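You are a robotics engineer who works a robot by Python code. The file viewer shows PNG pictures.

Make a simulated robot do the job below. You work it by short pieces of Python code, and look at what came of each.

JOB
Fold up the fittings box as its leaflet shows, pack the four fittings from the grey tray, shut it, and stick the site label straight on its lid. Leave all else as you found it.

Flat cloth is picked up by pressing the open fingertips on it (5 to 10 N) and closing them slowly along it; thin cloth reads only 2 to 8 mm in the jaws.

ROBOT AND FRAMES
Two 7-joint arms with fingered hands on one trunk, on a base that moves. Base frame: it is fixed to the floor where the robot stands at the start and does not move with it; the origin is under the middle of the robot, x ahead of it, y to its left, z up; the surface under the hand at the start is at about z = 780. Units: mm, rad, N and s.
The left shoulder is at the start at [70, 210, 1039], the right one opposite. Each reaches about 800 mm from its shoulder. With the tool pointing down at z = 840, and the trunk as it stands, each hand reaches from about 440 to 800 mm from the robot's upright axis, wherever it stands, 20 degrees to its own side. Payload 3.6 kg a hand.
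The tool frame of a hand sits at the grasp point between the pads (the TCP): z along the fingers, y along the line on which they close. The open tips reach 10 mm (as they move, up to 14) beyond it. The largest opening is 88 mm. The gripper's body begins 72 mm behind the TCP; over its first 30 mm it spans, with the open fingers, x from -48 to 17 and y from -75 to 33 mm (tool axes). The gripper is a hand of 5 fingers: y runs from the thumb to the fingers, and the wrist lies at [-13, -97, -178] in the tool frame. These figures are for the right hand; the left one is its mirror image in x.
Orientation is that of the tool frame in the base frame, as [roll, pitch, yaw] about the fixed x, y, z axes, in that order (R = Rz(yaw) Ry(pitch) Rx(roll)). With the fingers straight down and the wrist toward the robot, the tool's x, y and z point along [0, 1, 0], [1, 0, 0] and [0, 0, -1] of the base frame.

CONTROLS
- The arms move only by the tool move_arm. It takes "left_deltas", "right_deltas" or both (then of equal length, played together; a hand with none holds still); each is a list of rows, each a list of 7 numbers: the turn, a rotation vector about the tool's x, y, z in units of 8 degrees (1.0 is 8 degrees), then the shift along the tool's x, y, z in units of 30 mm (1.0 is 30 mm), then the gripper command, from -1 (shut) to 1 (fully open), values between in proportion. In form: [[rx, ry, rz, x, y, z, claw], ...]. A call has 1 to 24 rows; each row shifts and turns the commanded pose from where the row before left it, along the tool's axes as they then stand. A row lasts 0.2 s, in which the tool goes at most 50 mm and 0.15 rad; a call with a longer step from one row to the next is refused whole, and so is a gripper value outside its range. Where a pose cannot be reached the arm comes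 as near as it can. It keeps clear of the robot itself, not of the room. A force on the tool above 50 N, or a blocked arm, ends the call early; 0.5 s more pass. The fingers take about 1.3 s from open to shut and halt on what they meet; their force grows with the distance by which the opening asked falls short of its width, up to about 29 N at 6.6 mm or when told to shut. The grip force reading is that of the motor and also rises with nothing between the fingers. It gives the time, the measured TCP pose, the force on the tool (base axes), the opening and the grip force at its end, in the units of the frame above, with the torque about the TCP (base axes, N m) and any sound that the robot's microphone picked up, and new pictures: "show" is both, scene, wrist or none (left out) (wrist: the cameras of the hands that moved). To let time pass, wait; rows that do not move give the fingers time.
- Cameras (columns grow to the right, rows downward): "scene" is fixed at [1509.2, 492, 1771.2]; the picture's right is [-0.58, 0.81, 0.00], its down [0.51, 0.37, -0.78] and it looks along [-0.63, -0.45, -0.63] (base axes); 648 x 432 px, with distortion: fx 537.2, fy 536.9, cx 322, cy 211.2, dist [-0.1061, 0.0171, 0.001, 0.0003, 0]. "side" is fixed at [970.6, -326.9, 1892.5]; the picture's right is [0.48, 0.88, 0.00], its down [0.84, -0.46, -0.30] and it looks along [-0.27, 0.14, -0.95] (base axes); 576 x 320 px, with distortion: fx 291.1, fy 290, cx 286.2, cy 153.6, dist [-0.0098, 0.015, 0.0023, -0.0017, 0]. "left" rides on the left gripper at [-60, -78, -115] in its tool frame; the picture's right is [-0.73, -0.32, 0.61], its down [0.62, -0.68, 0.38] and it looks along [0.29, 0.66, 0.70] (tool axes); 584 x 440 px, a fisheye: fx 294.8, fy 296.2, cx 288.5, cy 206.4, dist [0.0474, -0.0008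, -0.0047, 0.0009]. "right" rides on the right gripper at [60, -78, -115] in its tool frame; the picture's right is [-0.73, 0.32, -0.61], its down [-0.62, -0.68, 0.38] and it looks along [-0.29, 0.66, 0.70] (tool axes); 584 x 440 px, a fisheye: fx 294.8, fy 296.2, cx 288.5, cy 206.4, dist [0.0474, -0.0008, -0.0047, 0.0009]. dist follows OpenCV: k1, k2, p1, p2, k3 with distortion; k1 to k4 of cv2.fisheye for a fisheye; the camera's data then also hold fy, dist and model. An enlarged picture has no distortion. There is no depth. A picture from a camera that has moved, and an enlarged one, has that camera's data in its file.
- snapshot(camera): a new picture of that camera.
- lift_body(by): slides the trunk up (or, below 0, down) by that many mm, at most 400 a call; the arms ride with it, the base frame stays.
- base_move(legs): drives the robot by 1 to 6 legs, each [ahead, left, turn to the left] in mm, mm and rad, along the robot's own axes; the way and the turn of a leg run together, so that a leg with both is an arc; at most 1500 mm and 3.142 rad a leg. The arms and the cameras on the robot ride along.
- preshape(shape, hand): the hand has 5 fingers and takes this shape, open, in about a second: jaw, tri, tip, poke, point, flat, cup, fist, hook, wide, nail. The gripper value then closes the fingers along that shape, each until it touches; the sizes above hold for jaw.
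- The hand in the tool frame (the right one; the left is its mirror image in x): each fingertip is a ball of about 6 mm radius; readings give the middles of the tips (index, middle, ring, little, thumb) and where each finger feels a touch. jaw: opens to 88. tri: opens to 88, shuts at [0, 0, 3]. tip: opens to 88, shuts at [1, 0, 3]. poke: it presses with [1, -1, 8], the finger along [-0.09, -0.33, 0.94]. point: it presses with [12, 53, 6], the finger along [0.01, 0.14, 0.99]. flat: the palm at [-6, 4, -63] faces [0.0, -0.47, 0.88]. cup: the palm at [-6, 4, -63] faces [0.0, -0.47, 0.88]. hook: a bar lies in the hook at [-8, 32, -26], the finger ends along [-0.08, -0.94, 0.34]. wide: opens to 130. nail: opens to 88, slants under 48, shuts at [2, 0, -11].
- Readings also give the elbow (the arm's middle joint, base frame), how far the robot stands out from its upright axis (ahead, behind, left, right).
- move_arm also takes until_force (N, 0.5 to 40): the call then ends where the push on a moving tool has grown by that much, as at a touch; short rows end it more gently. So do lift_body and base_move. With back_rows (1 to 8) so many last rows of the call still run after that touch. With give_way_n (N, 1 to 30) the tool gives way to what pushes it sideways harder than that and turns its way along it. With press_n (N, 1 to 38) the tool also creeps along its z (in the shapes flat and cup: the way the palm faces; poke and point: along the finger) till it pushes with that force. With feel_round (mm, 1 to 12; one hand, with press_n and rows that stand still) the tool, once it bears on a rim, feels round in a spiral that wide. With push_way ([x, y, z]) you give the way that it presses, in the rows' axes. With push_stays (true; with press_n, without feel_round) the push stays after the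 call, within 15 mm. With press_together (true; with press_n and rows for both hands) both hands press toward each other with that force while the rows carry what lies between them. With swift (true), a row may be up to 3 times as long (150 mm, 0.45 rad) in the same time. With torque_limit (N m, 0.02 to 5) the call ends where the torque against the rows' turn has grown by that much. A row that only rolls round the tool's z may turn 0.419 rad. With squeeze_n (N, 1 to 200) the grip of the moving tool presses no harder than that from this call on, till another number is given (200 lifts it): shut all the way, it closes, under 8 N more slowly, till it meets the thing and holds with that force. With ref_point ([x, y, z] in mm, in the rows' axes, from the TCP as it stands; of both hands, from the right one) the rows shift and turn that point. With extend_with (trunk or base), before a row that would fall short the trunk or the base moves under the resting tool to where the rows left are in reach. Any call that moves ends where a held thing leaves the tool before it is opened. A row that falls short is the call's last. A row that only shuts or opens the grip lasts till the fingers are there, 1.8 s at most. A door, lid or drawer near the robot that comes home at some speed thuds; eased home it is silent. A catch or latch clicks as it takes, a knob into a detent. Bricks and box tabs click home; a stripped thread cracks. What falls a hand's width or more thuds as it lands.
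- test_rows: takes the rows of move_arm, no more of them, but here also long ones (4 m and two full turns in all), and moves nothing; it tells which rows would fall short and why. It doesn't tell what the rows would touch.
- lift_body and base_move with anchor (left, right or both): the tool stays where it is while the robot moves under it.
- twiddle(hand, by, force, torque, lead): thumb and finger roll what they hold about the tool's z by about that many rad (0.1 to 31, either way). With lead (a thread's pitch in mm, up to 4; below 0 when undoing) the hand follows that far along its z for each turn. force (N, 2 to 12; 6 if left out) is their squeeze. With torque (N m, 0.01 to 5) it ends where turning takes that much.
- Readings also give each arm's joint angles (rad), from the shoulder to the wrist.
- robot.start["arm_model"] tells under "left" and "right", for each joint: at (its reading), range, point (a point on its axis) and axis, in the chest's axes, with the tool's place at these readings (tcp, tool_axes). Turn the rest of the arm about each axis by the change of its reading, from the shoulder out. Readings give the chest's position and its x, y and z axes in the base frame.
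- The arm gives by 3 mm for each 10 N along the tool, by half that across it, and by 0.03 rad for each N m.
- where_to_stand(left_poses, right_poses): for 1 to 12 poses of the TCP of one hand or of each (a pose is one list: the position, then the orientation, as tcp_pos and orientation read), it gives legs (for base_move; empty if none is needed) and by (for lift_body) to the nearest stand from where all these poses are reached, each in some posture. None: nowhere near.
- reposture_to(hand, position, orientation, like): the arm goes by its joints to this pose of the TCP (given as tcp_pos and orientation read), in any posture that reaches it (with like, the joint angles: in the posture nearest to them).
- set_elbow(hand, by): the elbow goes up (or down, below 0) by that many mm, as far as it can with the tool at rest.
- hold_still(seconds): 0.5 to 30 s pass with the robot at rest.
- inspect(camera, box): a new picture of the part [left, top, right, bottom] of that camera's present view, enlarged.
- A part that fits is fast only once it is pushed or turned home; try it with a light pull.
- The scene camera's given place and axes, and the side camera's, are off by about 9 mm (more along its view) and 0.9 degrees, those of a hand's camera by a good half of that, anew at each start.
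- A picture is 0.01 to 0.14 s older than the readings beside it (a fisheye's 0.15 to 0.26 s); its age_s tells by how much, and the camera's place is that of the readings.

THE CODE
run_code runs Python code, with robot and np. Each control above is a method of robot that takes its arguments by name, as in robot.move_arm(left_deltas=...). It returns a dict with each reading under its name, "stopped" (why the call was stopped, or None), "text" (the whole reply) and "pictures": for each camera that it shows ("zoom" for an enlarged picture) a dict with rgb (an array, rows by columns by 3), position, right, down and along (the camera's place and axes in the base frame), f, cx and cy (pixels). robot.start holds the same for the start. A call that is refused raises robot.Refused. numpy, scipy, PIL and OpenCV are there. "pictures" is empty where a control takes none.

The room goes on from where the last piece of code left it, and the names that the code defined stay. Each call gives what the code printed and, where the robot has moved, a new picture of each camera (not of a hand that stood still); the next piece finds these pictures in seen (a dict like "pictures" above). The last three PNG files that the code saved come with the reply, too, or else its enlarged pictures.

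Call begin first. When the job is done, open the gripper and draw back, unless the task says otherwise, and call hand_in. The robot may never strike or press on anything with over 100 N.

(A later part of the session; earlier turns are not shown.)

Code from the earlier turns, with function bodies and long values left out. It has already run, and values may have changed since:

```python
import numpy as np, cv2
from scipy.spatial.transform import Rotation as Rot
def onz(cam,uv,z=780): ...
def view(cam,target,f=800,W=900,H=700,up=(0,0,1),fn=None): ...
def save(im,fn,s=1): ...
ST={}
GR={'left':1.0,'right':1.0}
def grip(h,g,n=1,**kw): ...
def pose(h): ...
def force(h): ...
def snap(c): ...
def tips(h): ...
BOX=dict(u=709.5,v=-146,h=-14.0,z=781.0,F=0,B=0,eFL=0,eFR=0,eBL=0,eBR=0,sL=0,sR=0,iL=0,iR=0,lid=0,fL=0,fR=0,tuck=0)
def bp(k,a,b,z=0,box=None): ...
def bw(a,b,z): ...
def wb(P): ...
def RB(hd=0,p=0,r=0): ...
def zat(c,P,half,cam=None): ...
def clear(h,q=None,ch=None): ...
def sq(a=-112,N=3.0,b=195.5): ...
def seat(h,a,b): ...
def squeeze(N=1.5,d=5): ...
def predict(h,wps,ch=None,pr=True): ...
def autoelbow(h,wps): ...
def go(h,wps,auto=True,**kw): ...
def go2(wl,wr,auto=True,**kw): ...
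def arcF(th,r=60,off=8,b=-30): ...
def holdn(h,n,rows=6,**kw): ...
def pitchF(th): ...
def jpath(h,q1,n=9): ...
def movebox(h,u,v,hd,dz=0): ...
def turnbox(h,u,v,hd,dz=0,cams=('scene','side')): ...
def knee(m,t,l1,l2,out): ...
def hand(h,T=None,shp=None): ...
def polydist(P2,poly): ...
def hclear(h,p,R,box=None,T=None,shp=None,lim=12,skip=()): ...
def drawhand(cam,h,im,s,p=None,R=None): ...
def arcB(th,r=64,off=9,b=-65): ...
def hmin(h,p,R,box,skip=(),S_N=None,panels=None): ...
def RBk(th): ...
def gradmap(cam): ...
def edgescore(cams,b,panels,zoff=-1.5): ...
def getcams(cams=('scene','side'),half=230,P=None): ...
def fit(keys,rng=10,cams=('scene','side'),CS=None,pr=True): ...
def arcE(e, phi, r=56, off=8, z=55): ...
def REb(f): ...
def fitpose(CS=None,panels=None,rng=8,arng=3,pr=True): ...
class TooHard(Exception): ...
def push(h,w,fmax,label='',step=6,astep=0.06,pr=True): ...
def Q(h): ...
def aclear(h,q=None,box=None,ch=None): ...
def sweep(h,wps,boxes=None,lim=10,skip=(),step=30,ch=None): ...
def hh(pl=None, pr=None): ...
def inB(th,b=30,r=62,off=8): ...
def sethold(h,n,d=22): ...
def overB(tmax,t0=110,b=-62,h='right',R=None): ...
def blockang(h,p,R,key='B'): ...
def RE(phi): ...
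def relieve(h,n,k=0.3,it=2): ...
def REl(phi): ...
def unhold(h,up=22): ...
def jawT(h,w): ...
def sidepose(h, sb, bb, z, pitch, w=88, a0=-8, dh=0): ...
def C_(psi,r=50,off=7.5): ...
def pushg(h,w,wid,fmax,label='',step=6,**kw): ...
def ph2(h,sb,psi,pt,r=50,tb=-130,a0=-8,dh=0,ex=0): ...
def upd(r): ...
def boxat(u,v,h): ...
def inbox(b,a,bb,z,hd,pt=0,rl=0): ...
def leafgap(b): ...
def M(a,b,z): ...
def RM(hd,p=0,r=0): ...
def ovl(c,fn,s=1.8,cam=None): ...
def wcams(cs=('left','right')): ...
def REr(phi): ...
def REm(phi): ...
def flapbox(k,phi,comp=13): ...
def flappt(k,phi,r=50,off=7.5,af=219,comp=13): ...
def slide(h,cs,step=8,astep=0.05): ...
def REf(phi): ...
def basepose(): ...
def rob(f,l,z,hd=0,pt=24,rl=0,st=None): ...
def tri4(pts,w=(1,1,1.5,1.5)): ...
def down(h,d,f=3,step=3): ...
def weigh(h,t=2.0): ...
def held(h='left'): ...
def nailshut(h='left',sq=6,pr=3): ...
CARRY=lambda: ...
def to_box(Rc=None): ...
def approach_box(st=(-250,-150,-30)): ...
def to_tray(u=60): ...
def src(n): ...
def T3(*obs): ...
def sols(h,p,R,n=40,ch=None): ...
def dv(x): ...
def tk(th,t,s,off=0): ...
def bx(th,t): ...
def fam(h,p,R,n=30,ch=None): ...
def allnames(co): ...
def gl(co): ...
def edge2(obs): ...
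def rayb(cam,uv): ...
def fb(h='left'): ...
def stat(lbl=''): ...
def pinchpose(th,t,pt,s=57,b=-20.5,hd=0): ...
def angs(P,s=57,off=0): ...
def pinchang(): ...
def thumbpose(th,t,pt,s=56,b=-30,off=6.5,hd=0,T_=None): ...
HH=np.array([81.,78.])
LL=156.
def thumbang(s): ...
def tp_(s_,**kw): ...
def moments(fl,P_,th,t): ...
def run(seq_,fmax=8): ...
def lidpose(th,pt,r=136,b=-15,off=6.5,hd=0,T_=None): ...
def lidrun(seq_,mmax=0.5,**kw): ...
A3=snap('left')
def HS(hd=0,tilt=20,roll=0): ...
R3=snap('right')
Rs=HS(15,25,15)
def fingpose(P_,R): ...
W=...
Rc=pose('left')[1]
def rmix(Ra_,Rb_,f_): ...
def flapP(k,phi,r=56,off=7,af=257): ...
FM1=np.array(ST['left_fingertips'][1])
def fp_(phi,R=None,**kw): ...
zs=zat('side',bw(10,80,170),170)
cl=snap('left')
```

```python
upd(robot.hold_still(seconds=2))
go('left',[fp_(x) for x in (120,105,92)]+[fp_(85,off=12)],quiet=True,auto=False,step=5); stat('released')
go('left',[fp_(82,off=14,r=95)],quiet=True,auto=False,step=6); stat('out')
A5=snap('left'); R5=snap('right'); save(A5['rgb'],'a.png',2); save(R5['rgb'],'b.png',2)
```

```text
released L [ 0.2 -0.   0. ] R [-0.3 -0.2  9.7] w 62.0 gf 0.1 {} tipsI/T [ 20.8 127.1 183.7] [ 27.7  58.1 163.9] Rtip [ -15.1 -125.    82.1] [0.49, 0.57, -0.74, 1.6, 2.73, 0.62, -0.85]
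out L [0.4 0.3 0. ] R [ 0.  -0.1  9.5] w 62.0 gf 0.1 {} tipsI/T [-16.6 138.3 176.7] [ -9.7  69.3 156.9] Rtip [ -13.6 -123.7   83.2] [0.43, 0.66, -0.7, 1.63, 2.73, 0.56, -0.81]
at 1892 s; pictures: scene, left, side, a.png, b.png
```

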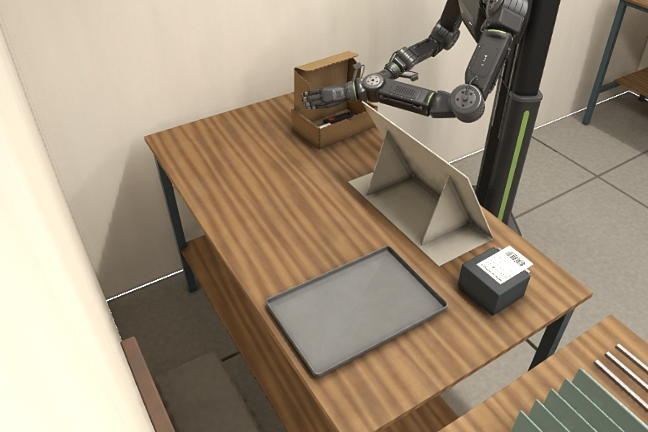

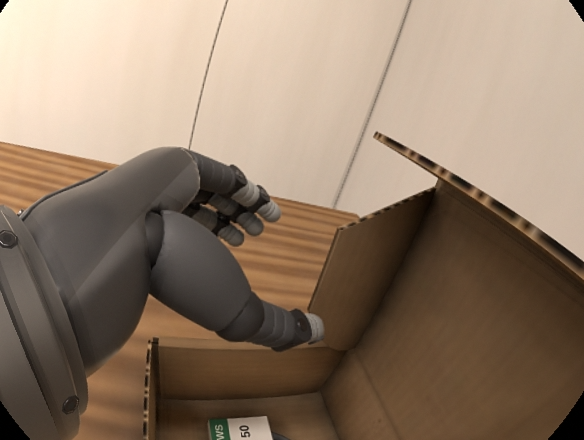

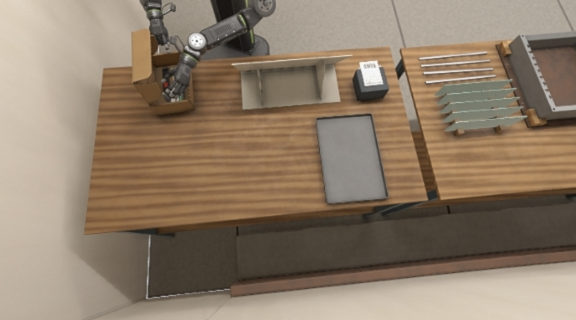

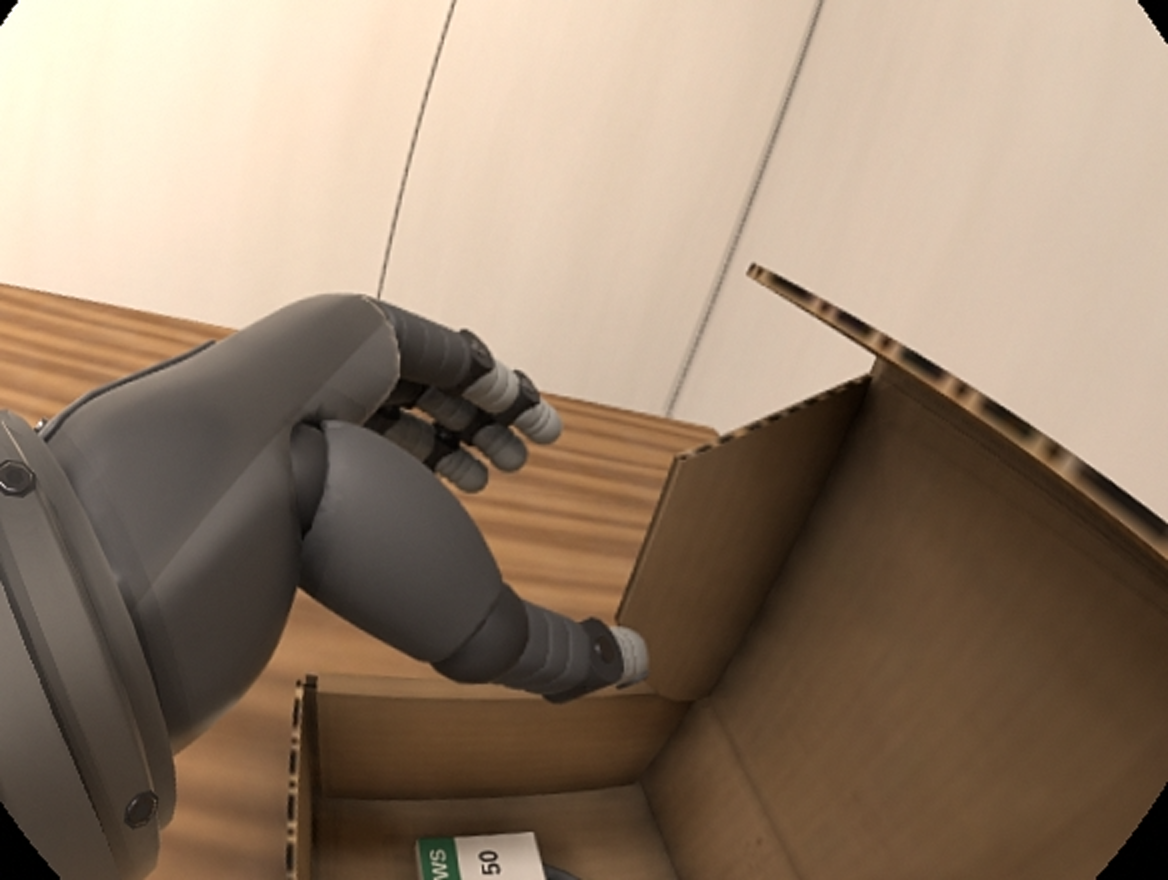

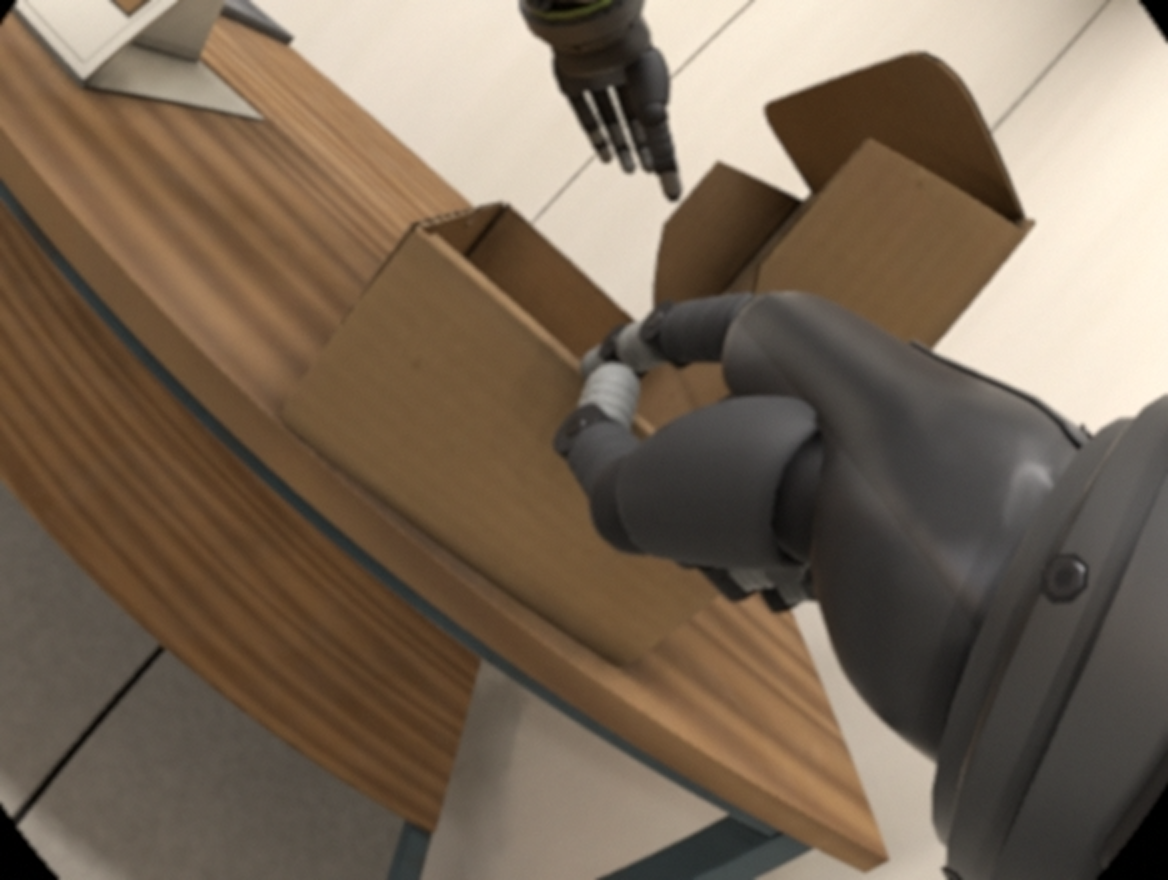

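```python
for z_ in (192,195,198): print(z_,wb(np.array(onz(A5,(679/2,456/2),z=782.5+z_)).reshape(-1)).round(1))
print(wb(T3((A5,(679,456)),(R5,(718,162)))[0]))
sc=zat('scene',bw(10,112,170),70); save(sc['rgb'],'a.png',1.3)
sd=zat('side',bw(30,-112,130),80); save(sd['rgb'],'b.png',1.3)
print(sc['rgb'].shape)
```

```text
192 [  7.2 103.  192. ]
195 [  3.   97.4 195. ]
198 [ -1.1  91.9 198. ]
[  2.66  96.85 195.36]
(436, 648, 3)
at 1892 s; pictures: a.png, b.png
```

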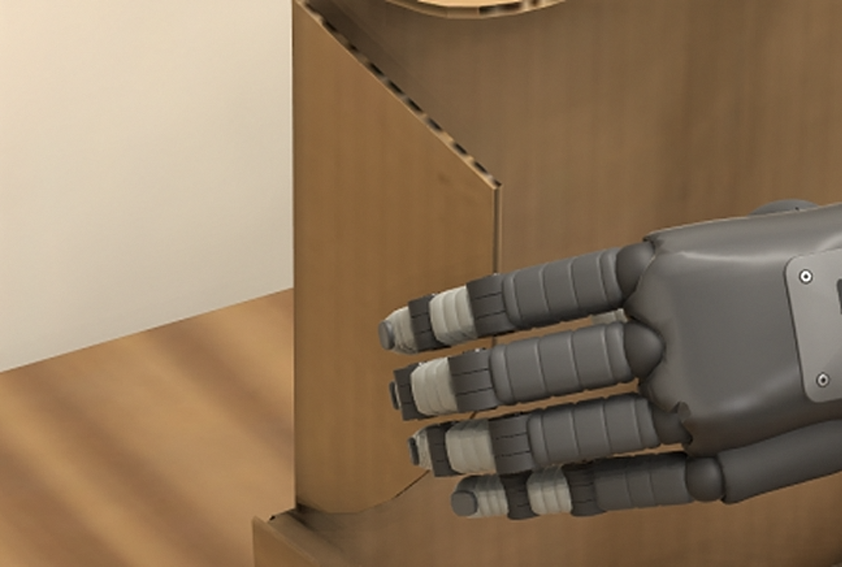

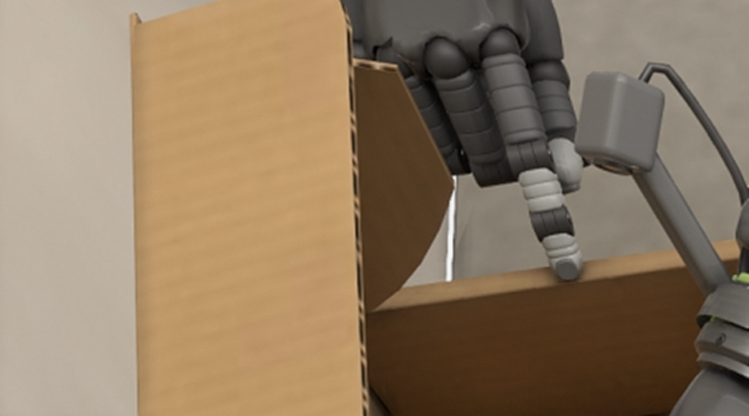

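```python
BOX['fL']=100
Rc=RB(3,35,0)
W=[fingpose((-55,120,190),Rs),(bw(-80,30,215),rmix(Rs,Rc,0.35)),(bw(-85,0,240),rmix(Rs,Rc,0.7)),(bw(-80,-15,270),Rc),(bw(-30,-20,315),RB(0,25,0))]
sweep('left',W,lim=14)
```

```text
0 [0.37, 0.78, -0.68, 1.81, 2.79, 0.63, -0.8] e0.000 [99, 421, 162] (123, 'F') {}
1 [0.31, 1.07, -0.71, 1.99, 2.67, 0.35, -0.92] e0.000 [92, 443, 179] (155, 'F') {}
2 [0.64, 1.26, -1.01, 2.01, 2.68, 0.05, -1.16] e0.000 [92, 463, 210] (210, 'tuck') {}
3 [1.46, 1.29, -1.73, 1.99, 2.51, -0.18, -1.13] e0.000 [102, 458, 255] (227, 'tuck') {}
4 [2.02, 1.02, -2.19, 1.91, 2.28, -0.24, -0.61] e0.001 [130, 407, 318] (219, 'tuck') {}
at 1892 s; pictures: none, as the robot has not moved
```

```python
for w in W:
    go('left',[w],quiet=True,auto=False,step=12,astep=0.07); print(Q('left'),clear('left'),force('right').round(1))
grip('left',70/44-1,n=2)
stat('over')
cl=snap('left'); cr=snap('right'); save(cl['rgb'],'a.png',2); save(cr['rgb'],'b.png',2)
CS=getcams(('scene','side')); fitpose(CS,rng=4,arng=2)
```

```text
[0.35, 0.78, -0.66, 1.83, 2.8, 0.64, -0.82] {'leaf': 106, 'wall': 437, 'table': 176} [-0.3  0.3  9.9]
[0.32, 1.09, -0.74, 1.99, 2.61, 0.35, -0.86] {'leaf': 92, 'wall': 464, 'table': 201} [-0.9  0.6  9.2]
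[0.65, 1.27, -1.02, 2.02, 2.54, 0.05, -1.02] {'leaf': 99, 'wall': 466, 'table': 243} [-1.2 -0.6  9.2]
[1.22, 1.3, -1.46, 2.0, 2.26, -0.22, -0.92] {'leaf': 113, 'wall': 458, 'table': 296} [-0.8 -0.8  9.8]
[1.64, 1.1, -1.71, 1.93, 1.83, -0.42, -0.3] {'leaf': 174, 'wall': 408, 'table': 363} [-0.9  0.   9.2]
over L [-0.4 -0.   0. ] R [ 0.4 -0.7  9.2] w 71.8 gf 0.0 {} tipsI/T [  8.2 -24.7 327.8] [-64.8 -20.3 293.4] Rtip [ -14.7 -123.    82.1] [1.65, 1.1, -1.71, 1.93, 1.82, -0.42, -0.28]
pose [ 311.83 -326.84  -84.06] [np.float64(71.0), np.float64(71.0), np.float64(70.9)]
at 1903 s; pictures: scene, left, side, a.png, b.png
```

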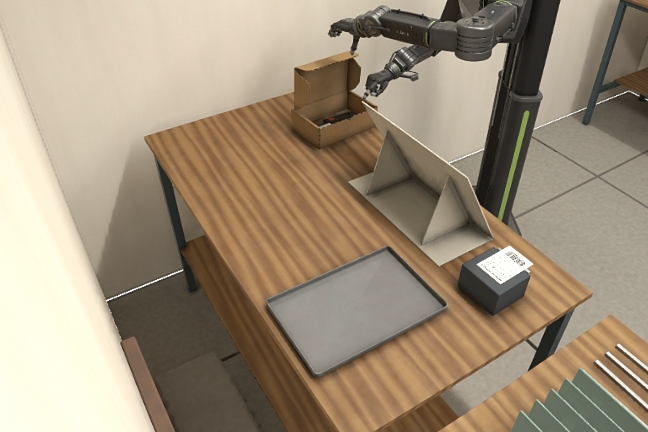

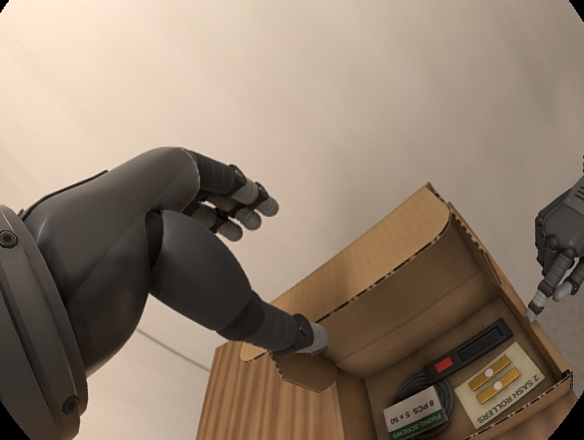

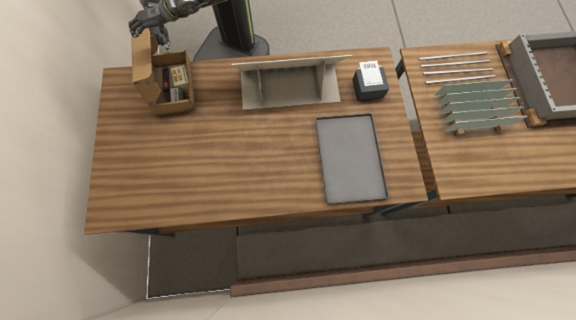

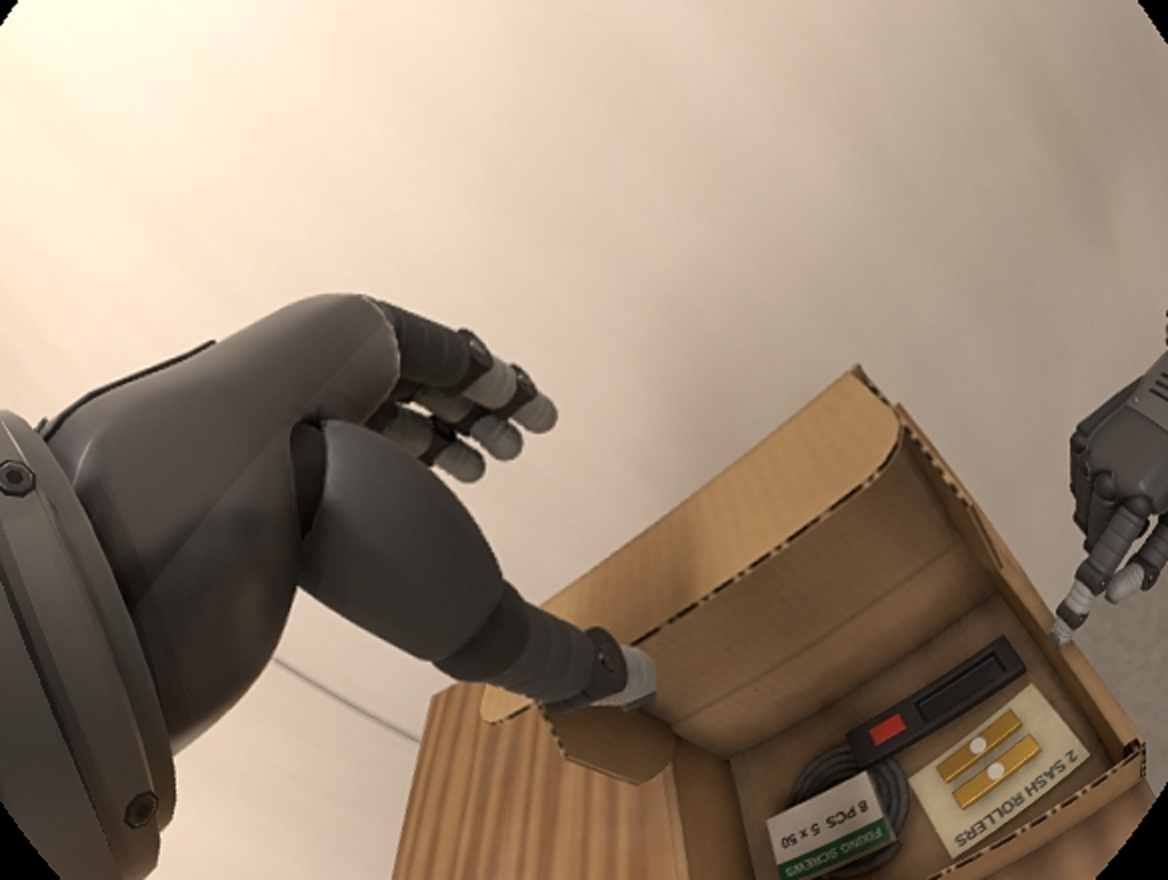

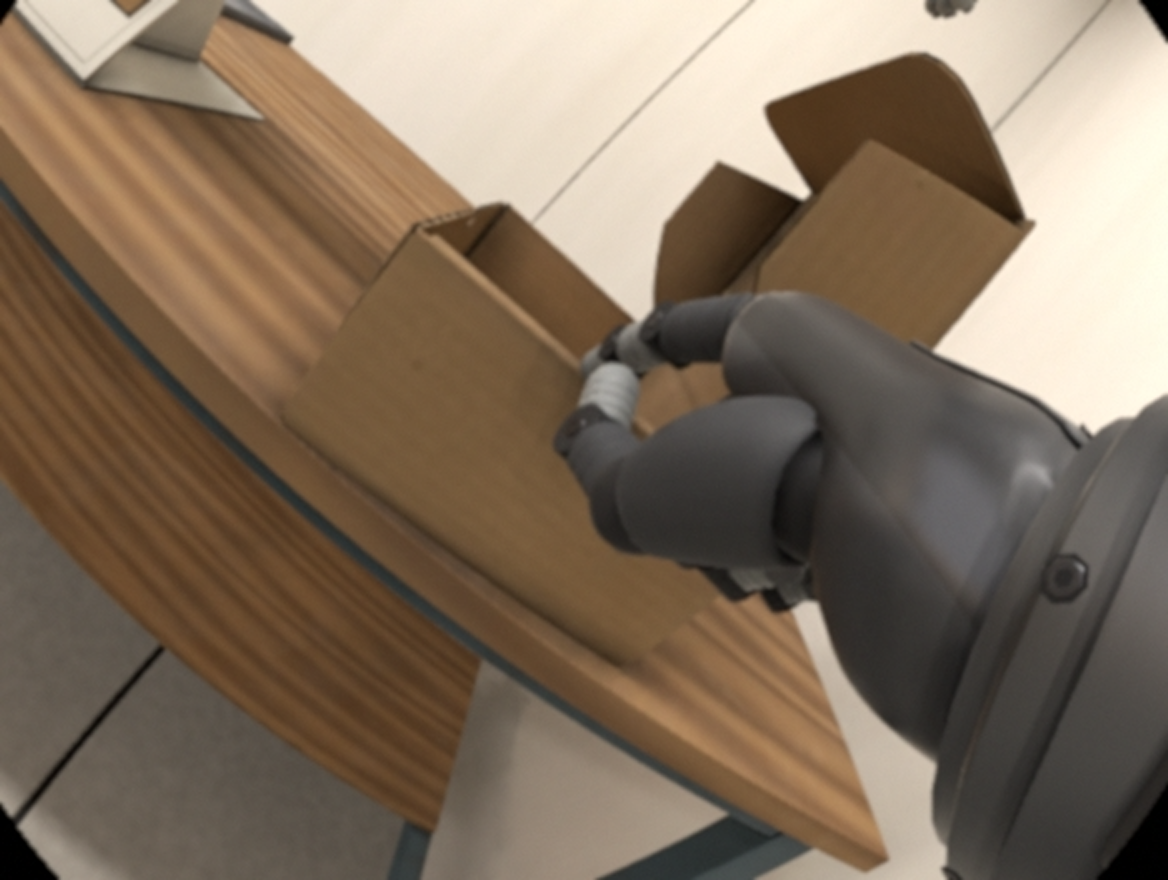

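```python
grip('left',1.0,n=2)
pa,Ra=lidpose(97.5,5,off=12,r=143)
go('left',[(pa+np.array([0,0,70]),Ra)],quiet=True,auto=False,step=10,astep=0.06)
go('left',[(pa,Ra)],quiet=True,auto=False,step=5,astep=0.05); stat('behind')
ok=lidrun([(101,6),(106,8),(110,10),(114,12),(119,14),(125,17),(131,20)],mmax=0.42,r=142)
cl=snap('left'); cr=snap('right'); save(cl['rgb'],'a.png',2)
zs=zat('scene',bw(30,0,110),150); save(zs['rgb'],'b.png',1.5)
```

```text
behind L [-0.1  0.   0.3] R [ 0.2 -0.6  9.3] w 81.2 gf 0.2 {'T': [-13.8, -26.8, 239.8]} tipsI/T [ 72.5 -29.6 219.6] [-27.2 -24.6 210.8] Rtip [ -16.3 -125.1   82.6] [1.69, 0.72, -1.93, 1.66, 1.68, -0.55, -0.06]
(101, 6) L [ 0.8 -0.5 -0.1] R [-0.6 -0.   9.6] w 84.8 gf 0.1 {'I': [50.4, -30.1, 228.9]} tipsI/T [ 58.3 -28.8 217.1] [-39.3 -24.4 207.5] Rtip [ -15.5 -125.3   81.9] [1.68, 0.77, -1.93, 1.7, 1.66, -0.53, -0.08]
    M 0.11 {'I': [-15.1, -124.5, 78.9]} {'leaf': 170, 'wall': 365, 'table': 296}
(106, 8) L [1.2 0.8 0.4] R [-0.7 -0.8  9.4] w 80.3 gf 0.0 {'I': [33.5, -29.9, 226.7], 'T': [-40.1, -26.6, 228.3]} tipsI/T [ 41.3 -28.4 215.3] [-49.4 -24.  203.4] Rtip [ -15.6 -125.    81.7] [1.66, 0.83, -1.93, 1.75, 1.65, -0.49, -0.09]
    M 0.18 {'I': [-15.5, -124.7, 78.2]} {'leaf': 160, 'wall': 378, 'table': 289}
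(110, 10) L [1.4 0.3 0.3] R [-0.9 -0.4  9.4] w 85.5 gf 0.1 {'I': [26.9, -29.0, 209.1], 'T': [-50.8, -26.2, 216.4]} tipsI/T [ 32.1 -28.6 212. ] [-61.7 -23.8 197.6] Rtip [ -14.8 -125.5   82.8] [1.64, 0.88, -1.93, 1.78, 1.63, -0.44, -0.11]
    M 0.20 {'I': [-14.7, -125.1, 78.6]} {'leaf': 152, 'wall': 387, 'table': 283}
(114, 12) L [0.9 0.3 2. ] R [-0.1 -0.7  9.5] w 81.8 gf 0.1 {'I': [11.5, -30.8, 216.7], 'T': [-61.3, -26.6, 205.4]} tipsI/T [ 22.8 -29.9 207.2] [-69.2 -24.2 189.6] Rtip [ -16.1 -125.8   82.4] [1.61, 0.92, -1.93, 1.81, 1.62, -0.4, -0.13]
    M 0.22 {'I': [-16.3, -125.4, 79.1]} {'leaf': 143, 'wall': 395, 'table': 274}
(119, 14) L [0.8 0.8 0.6] R [-0.5 -0.6  9.3] w 80.2 gf 0.1 {'I': [6.5, -30.4, 217.6], 'M': [13.2, -15.7, 202.4]} tipsI/T [ 18.3 -28.3 208.5] [-80.4 -23.7 183. ] Rtip [ -15.3 -125.    82.4] [1.58, 0.97, -1.92, 1.83, 1.64, -0.35, -0.19]
    M 0.14 {'I': [-15.3, -124.6, 77.9]} {'leaf': 133, 'wall': 408, 'table': 264}
(125, 17) L [1.5 0.2 0.8] R [ 0.2 -0.3  9.4] w 79.7 gf 0.2 {'I': [-7.9, -30.3, 188.8]} tipsI/T [ -5.2 -30.5 191.9] [-92.4 -24.5 167.5] Rtip [ -16.  -125.1   82.4] [1.51, 1.02, -1.89, 1.85, 1.69, -0.29, -0.31]
    M 0.24 {'I': [-15.9, -124.4, 78.1]} {'leaf': 118, 'wall': 420, 'table': 247}
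(131, 20) L [ 1.3 -0.3  0.3] R [-0.8 -0.3  9.5] w 79.9 gf 0.0 {'I': [-17.6, -29.9, 180.1]} tipsI/T [-15.  -30.  184.1] [-102.2  -24.9  154.5] Rtip [ -15.4 -124.7   82.9] [1.42, 1.07, -1.84, 1.86, 1.79, -0.24, -0.47]
    M 0.17 {'I': [-16.2, -125.0, 78.5]} {'leaf': 106, 'wall': 431, 'table': 231}
at 1930 s; pictures: scene, left, side, a.png, b.png
```

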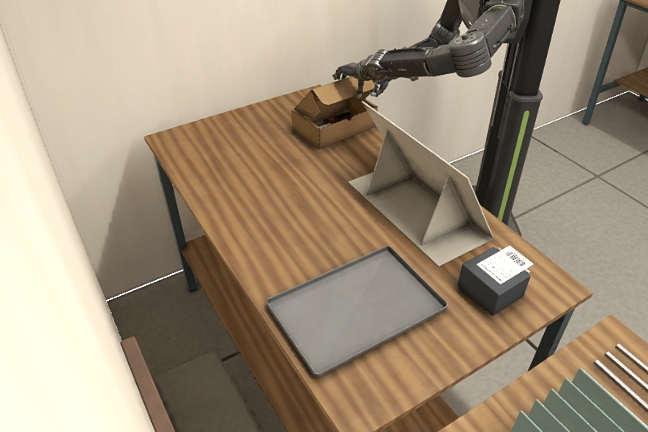

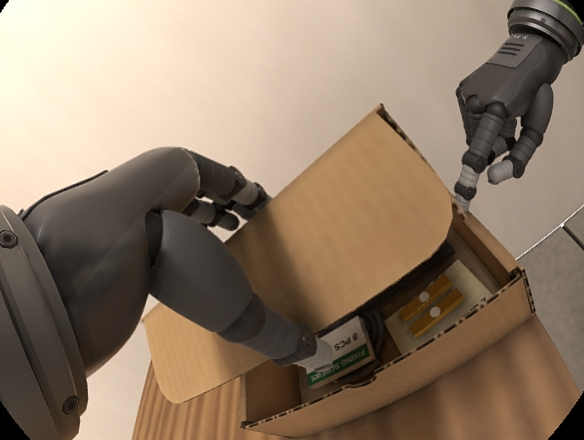

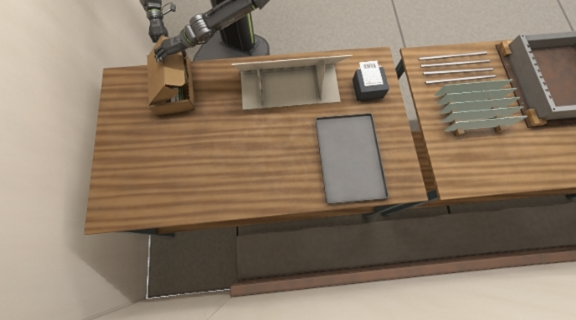

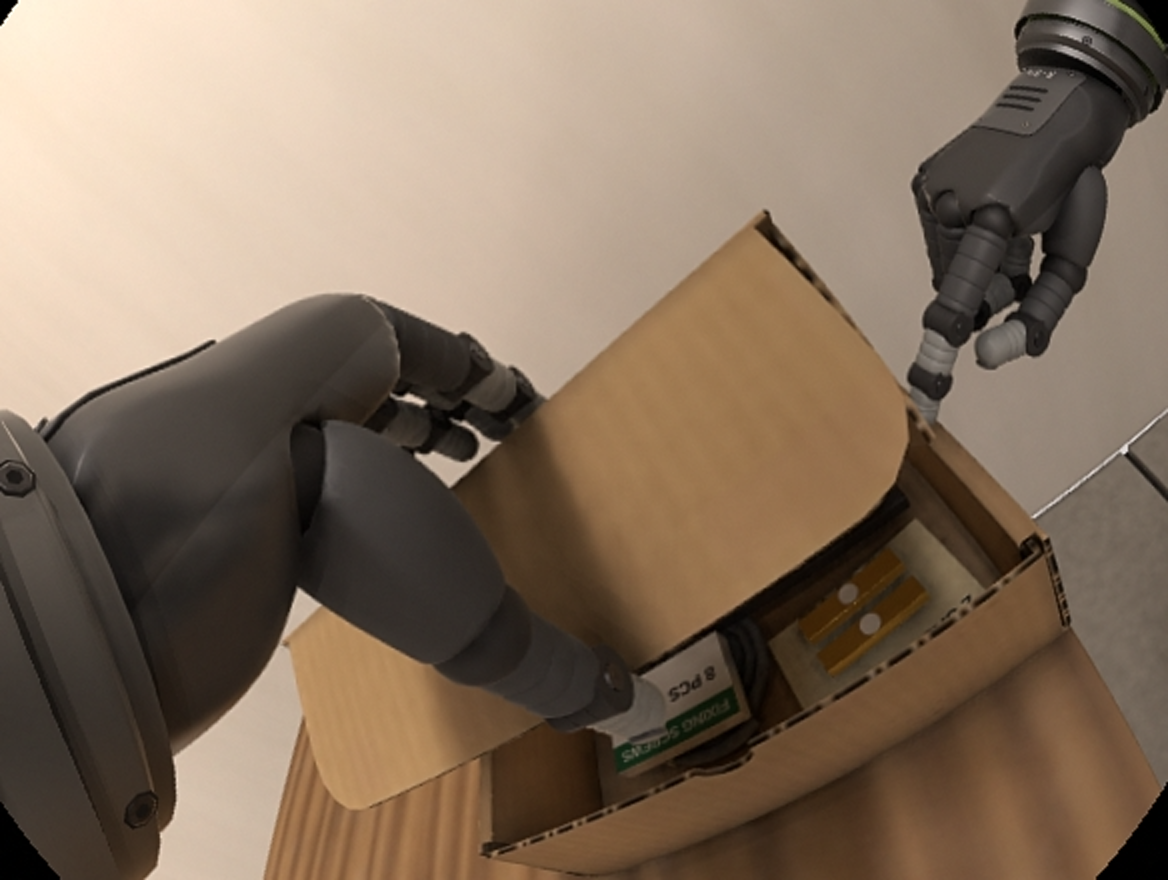

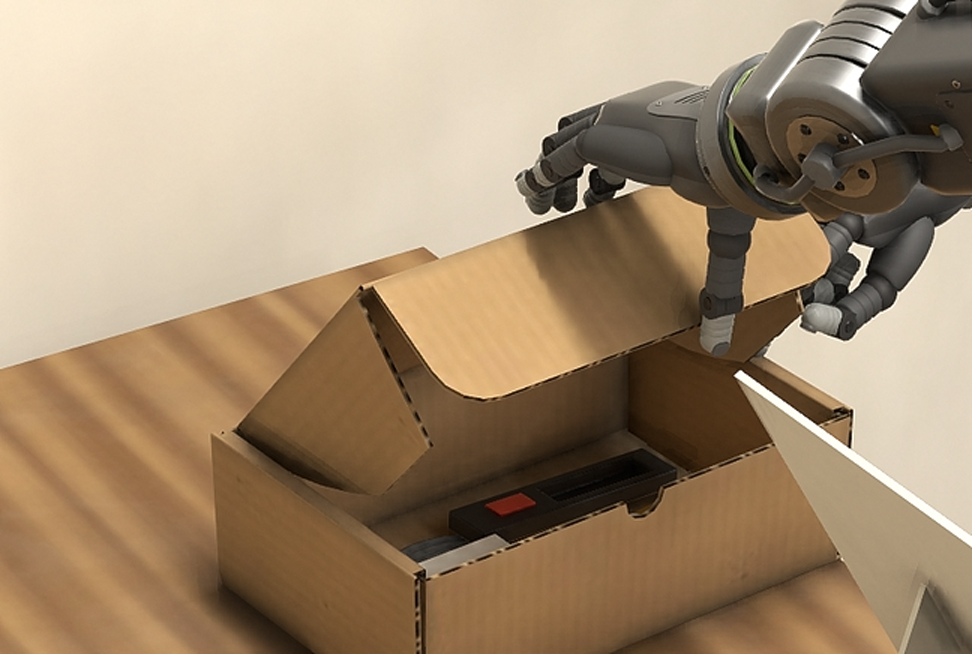

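```python
print(np.array(ST['left_fingertips']),GR,ST['left_touch'])
ok=lidrun([(136,21)],mmax=0.42,r=138)
print(np.array(ST['left_fingertips']),GR,ST['left_touch'],ST['right_touch'])
cl=snap('left'); cr=snap('right'); 
z3=zat('left',bw(-15,-118,90),50); save(z3['rgb'],'a.png',1.3)
sd=zat('side',bw(0,-112,100),80); save(sd['rgb'],'b.png',1.3)
view(cr,bw(-40,-20,120),f=700,W=900,H=700,fn='c.png')
```

```text
[[ -4.6  41.2   3.7]
 [  9.4  49.4   1.9]
 [ 23.3  49.7   1.2]
 [ 35.8  47.7 -16.1]
 [  0.6 -50.8   1.6]] {'left': 1.0, 'right': 1.0} [[-4.5, 37.4, 6.5], None, None, None, None]
(136, 21) L [ 0.3 -0.1  1.4] R [-0.2 -0.8  8.9] w 79.5 gf 0.1 {'I': [-24.3, -30.9, 170.3]} tipsI/T [-21.8 -29.8 173.7] [-108.4  -24.7  142.6] Rtip [ -15.1 -125.9   82.2] [1.32, 1.09, -1.76, 1.84, 1.89, -0.23, -0.62]
    M 0.16 {'I': [-16.4, -125.3, 78.5]} {'leaf': 95, 'wall': 438, 'table': 217}
[[ -4.6  41.1   4. ]
 [  9.4  49.4   1.9]
 [ 23.3  49.7   1.2]
 [ 35.8  47.7 -16.1]
 [  0.6 -50.8   1.6]] {'left': 1.0, 'right': 1.0} [[-5.7, 37.6, 6.2], None, None, None, None] [[12.2, 51.0, 2.9], None, None, None, None]
at 1935 s; pictures: scene, left, side, a.png, b.png, c.png
```

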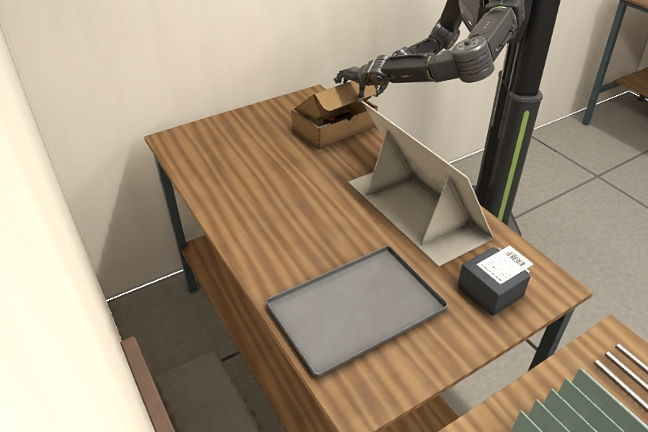

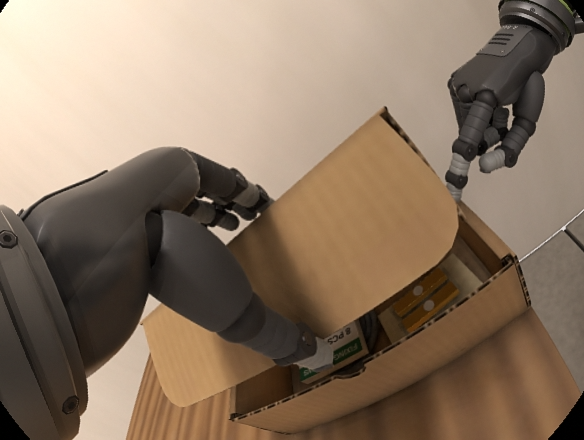

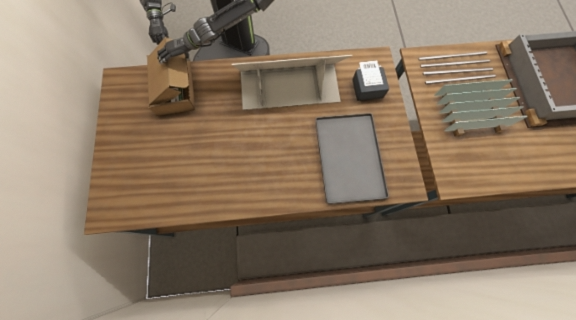

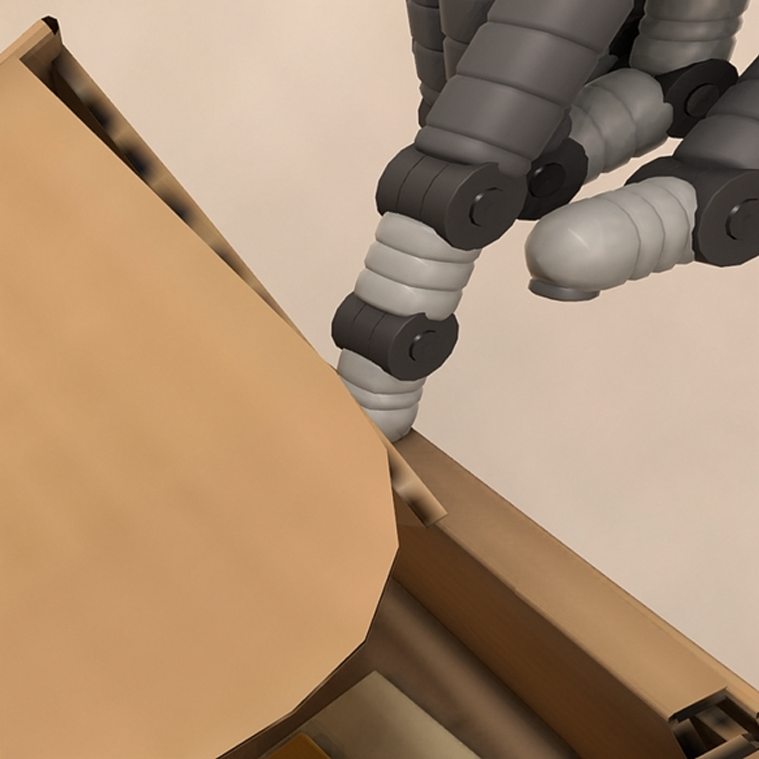

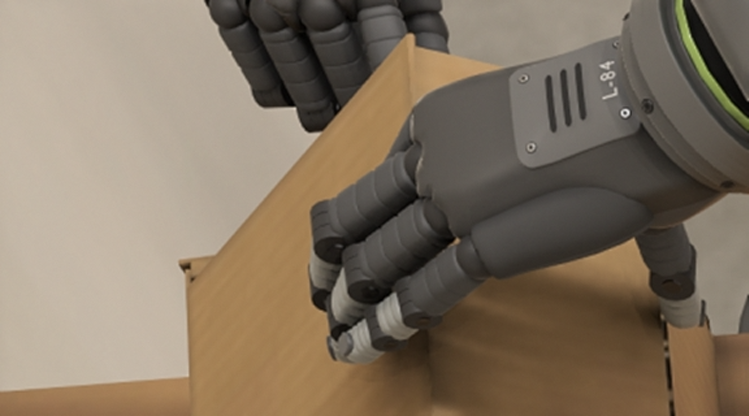

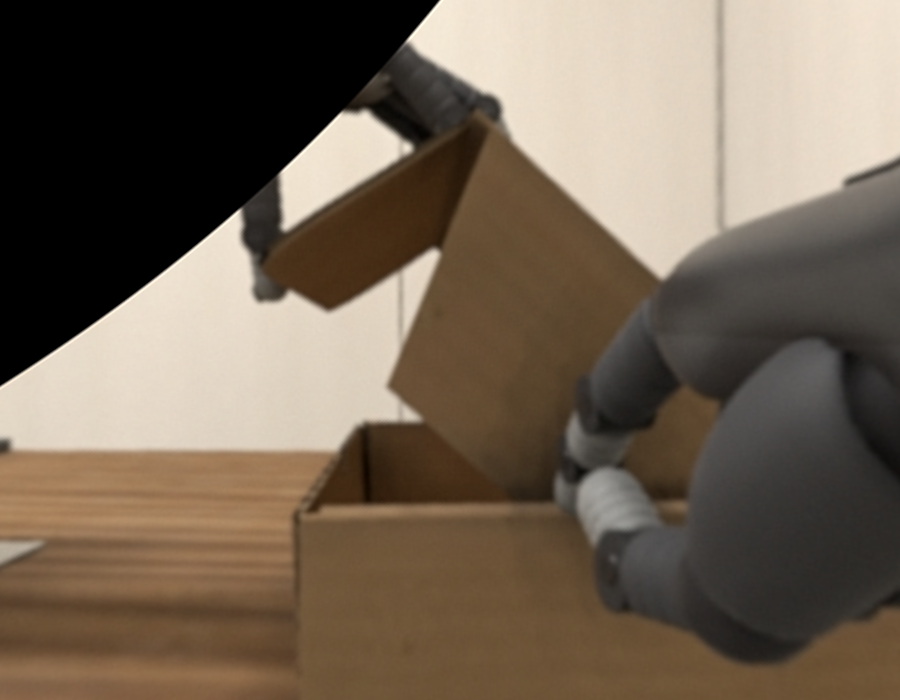

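```python
def state2():
    T_=[wb(x)[[0,2]] for x in tips('left')]
    th=max(np.degrees(np.arctan2(*(t_-HH)[::-1]))%360+np.degrees(np.arcsin(6/np.linalg.norm(t_-HH))) for t_ in T_[:3])
    cr_=HH+LL*dv(th); v=T_[4]-cr_; s=np.sqrt(v@v-6.5**2)
    t=np.degrees(np.arctan2(v[1],v[0]))%360+np.degrees(np.arctan2(6.5,s))-th
    tip=tk(th,t,70.8)
    return dict(th=round(th,1),t=round(t,1),s=round(s,1),tip=tip.round(1).tolist(),Rtip=round(np.linalg.norm(tip-HH),1),r=round(np.linalg.norm(T_[0]-HH),1))
def two(th,pt,w,r=128,b=-15,hd=0,dy=0): return lidpose(th,pt,r=r,b=b,hd=hd,T_=np.array([9,w/2+5.5+dy,3.]))
print(state2())
for w_ in [two(139,12,88,r=134,dy=-6),two(139,3,88,r=130,dy=-6),two(139,-4,88,r=128,dy=-6)]:
    go('left',[w_],quiet=True,auto=False,step=5,astep=0.04); stat(); print('   ',state2())
cr=snap('right'); view(cr,bw(-40,-20,140),f=700,W=900,H=700,fn='c.png')
cl=snap('left'); save(cl['rgb'],'a.png',2)
```

```text
{'th': np.float64(139.5), 't': np.float64(72.6), 's': np.float64(79.4), 'tip': [-97.6, 141.7], 'Rtip': np.float64(189.6), 'r': np.float64(140.4)}
 L [ 0.3 -0.1  1.2] R [-0.1 -0.5  9.4] w 78.6 gf 0.0 {'I': [-21.7, -30.9, 165.0]} tipsI/T [-18.6 -30.2 168.9] [-108.1  -25.1  152.2] Rtip [ -15.1 -125.8   82.1] [1.55, 1.01, -1.97, 1.84, 1.65, -0.33, -0.26]
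    {'th': np.float64(140.2), 't': np.float64(65.2), 's': np.float64(73.6), 'tip': [-102.7, 147.6], 'Rtip': np.float64(196.5), 'r': np.float64(134.8)}
 L [ 0.1 -0.5  0.8] R [-0.5 -0.6  9.3] w 79.0 gf 0.0 {'I': [-17.2, -28.8, 163.9]} tipsI/T [-12.8 -28.5 167.4] [-106.3  -23.2  164.8] Rtip [ -15.9 -125.    82.5] [1.63, 0.93, -2.0, 1.81, 1.6, -0.5, -0.13]
    {'th': np.float64(139.0), 't': np.float64(58.8), 's': np.float64(70.9), 'tip': [-104.2, 158.6], 'Rtip': np.float64(202.0), 'r': np.float64(129.6)}
 L [ 0.9 -0.3  0.7] R [-0.3 -0.6  9.7] w 79.2 gf 0.0 {'I': [-16.6, -29.7, 161.9]} tipsI/T [-13.9 -28.8 165.1] [-104.4  -23.7  173.8] Rtip [ -15.4 -125.5   82.6] [1.68, 0.87, -2.0, 1.78, 1.62, -0.63, -0.08]
    {'th': np.float64(140.1), 't': np.float64(49.2), 's': np.float64(65.5), 'tip': [-108.6, 166.6], 'Rtip': np.float64(209.2), 'r': np.float64(128.8)}
at 1946 s; pictures: scene, right, left, side, c.png, a.png
```

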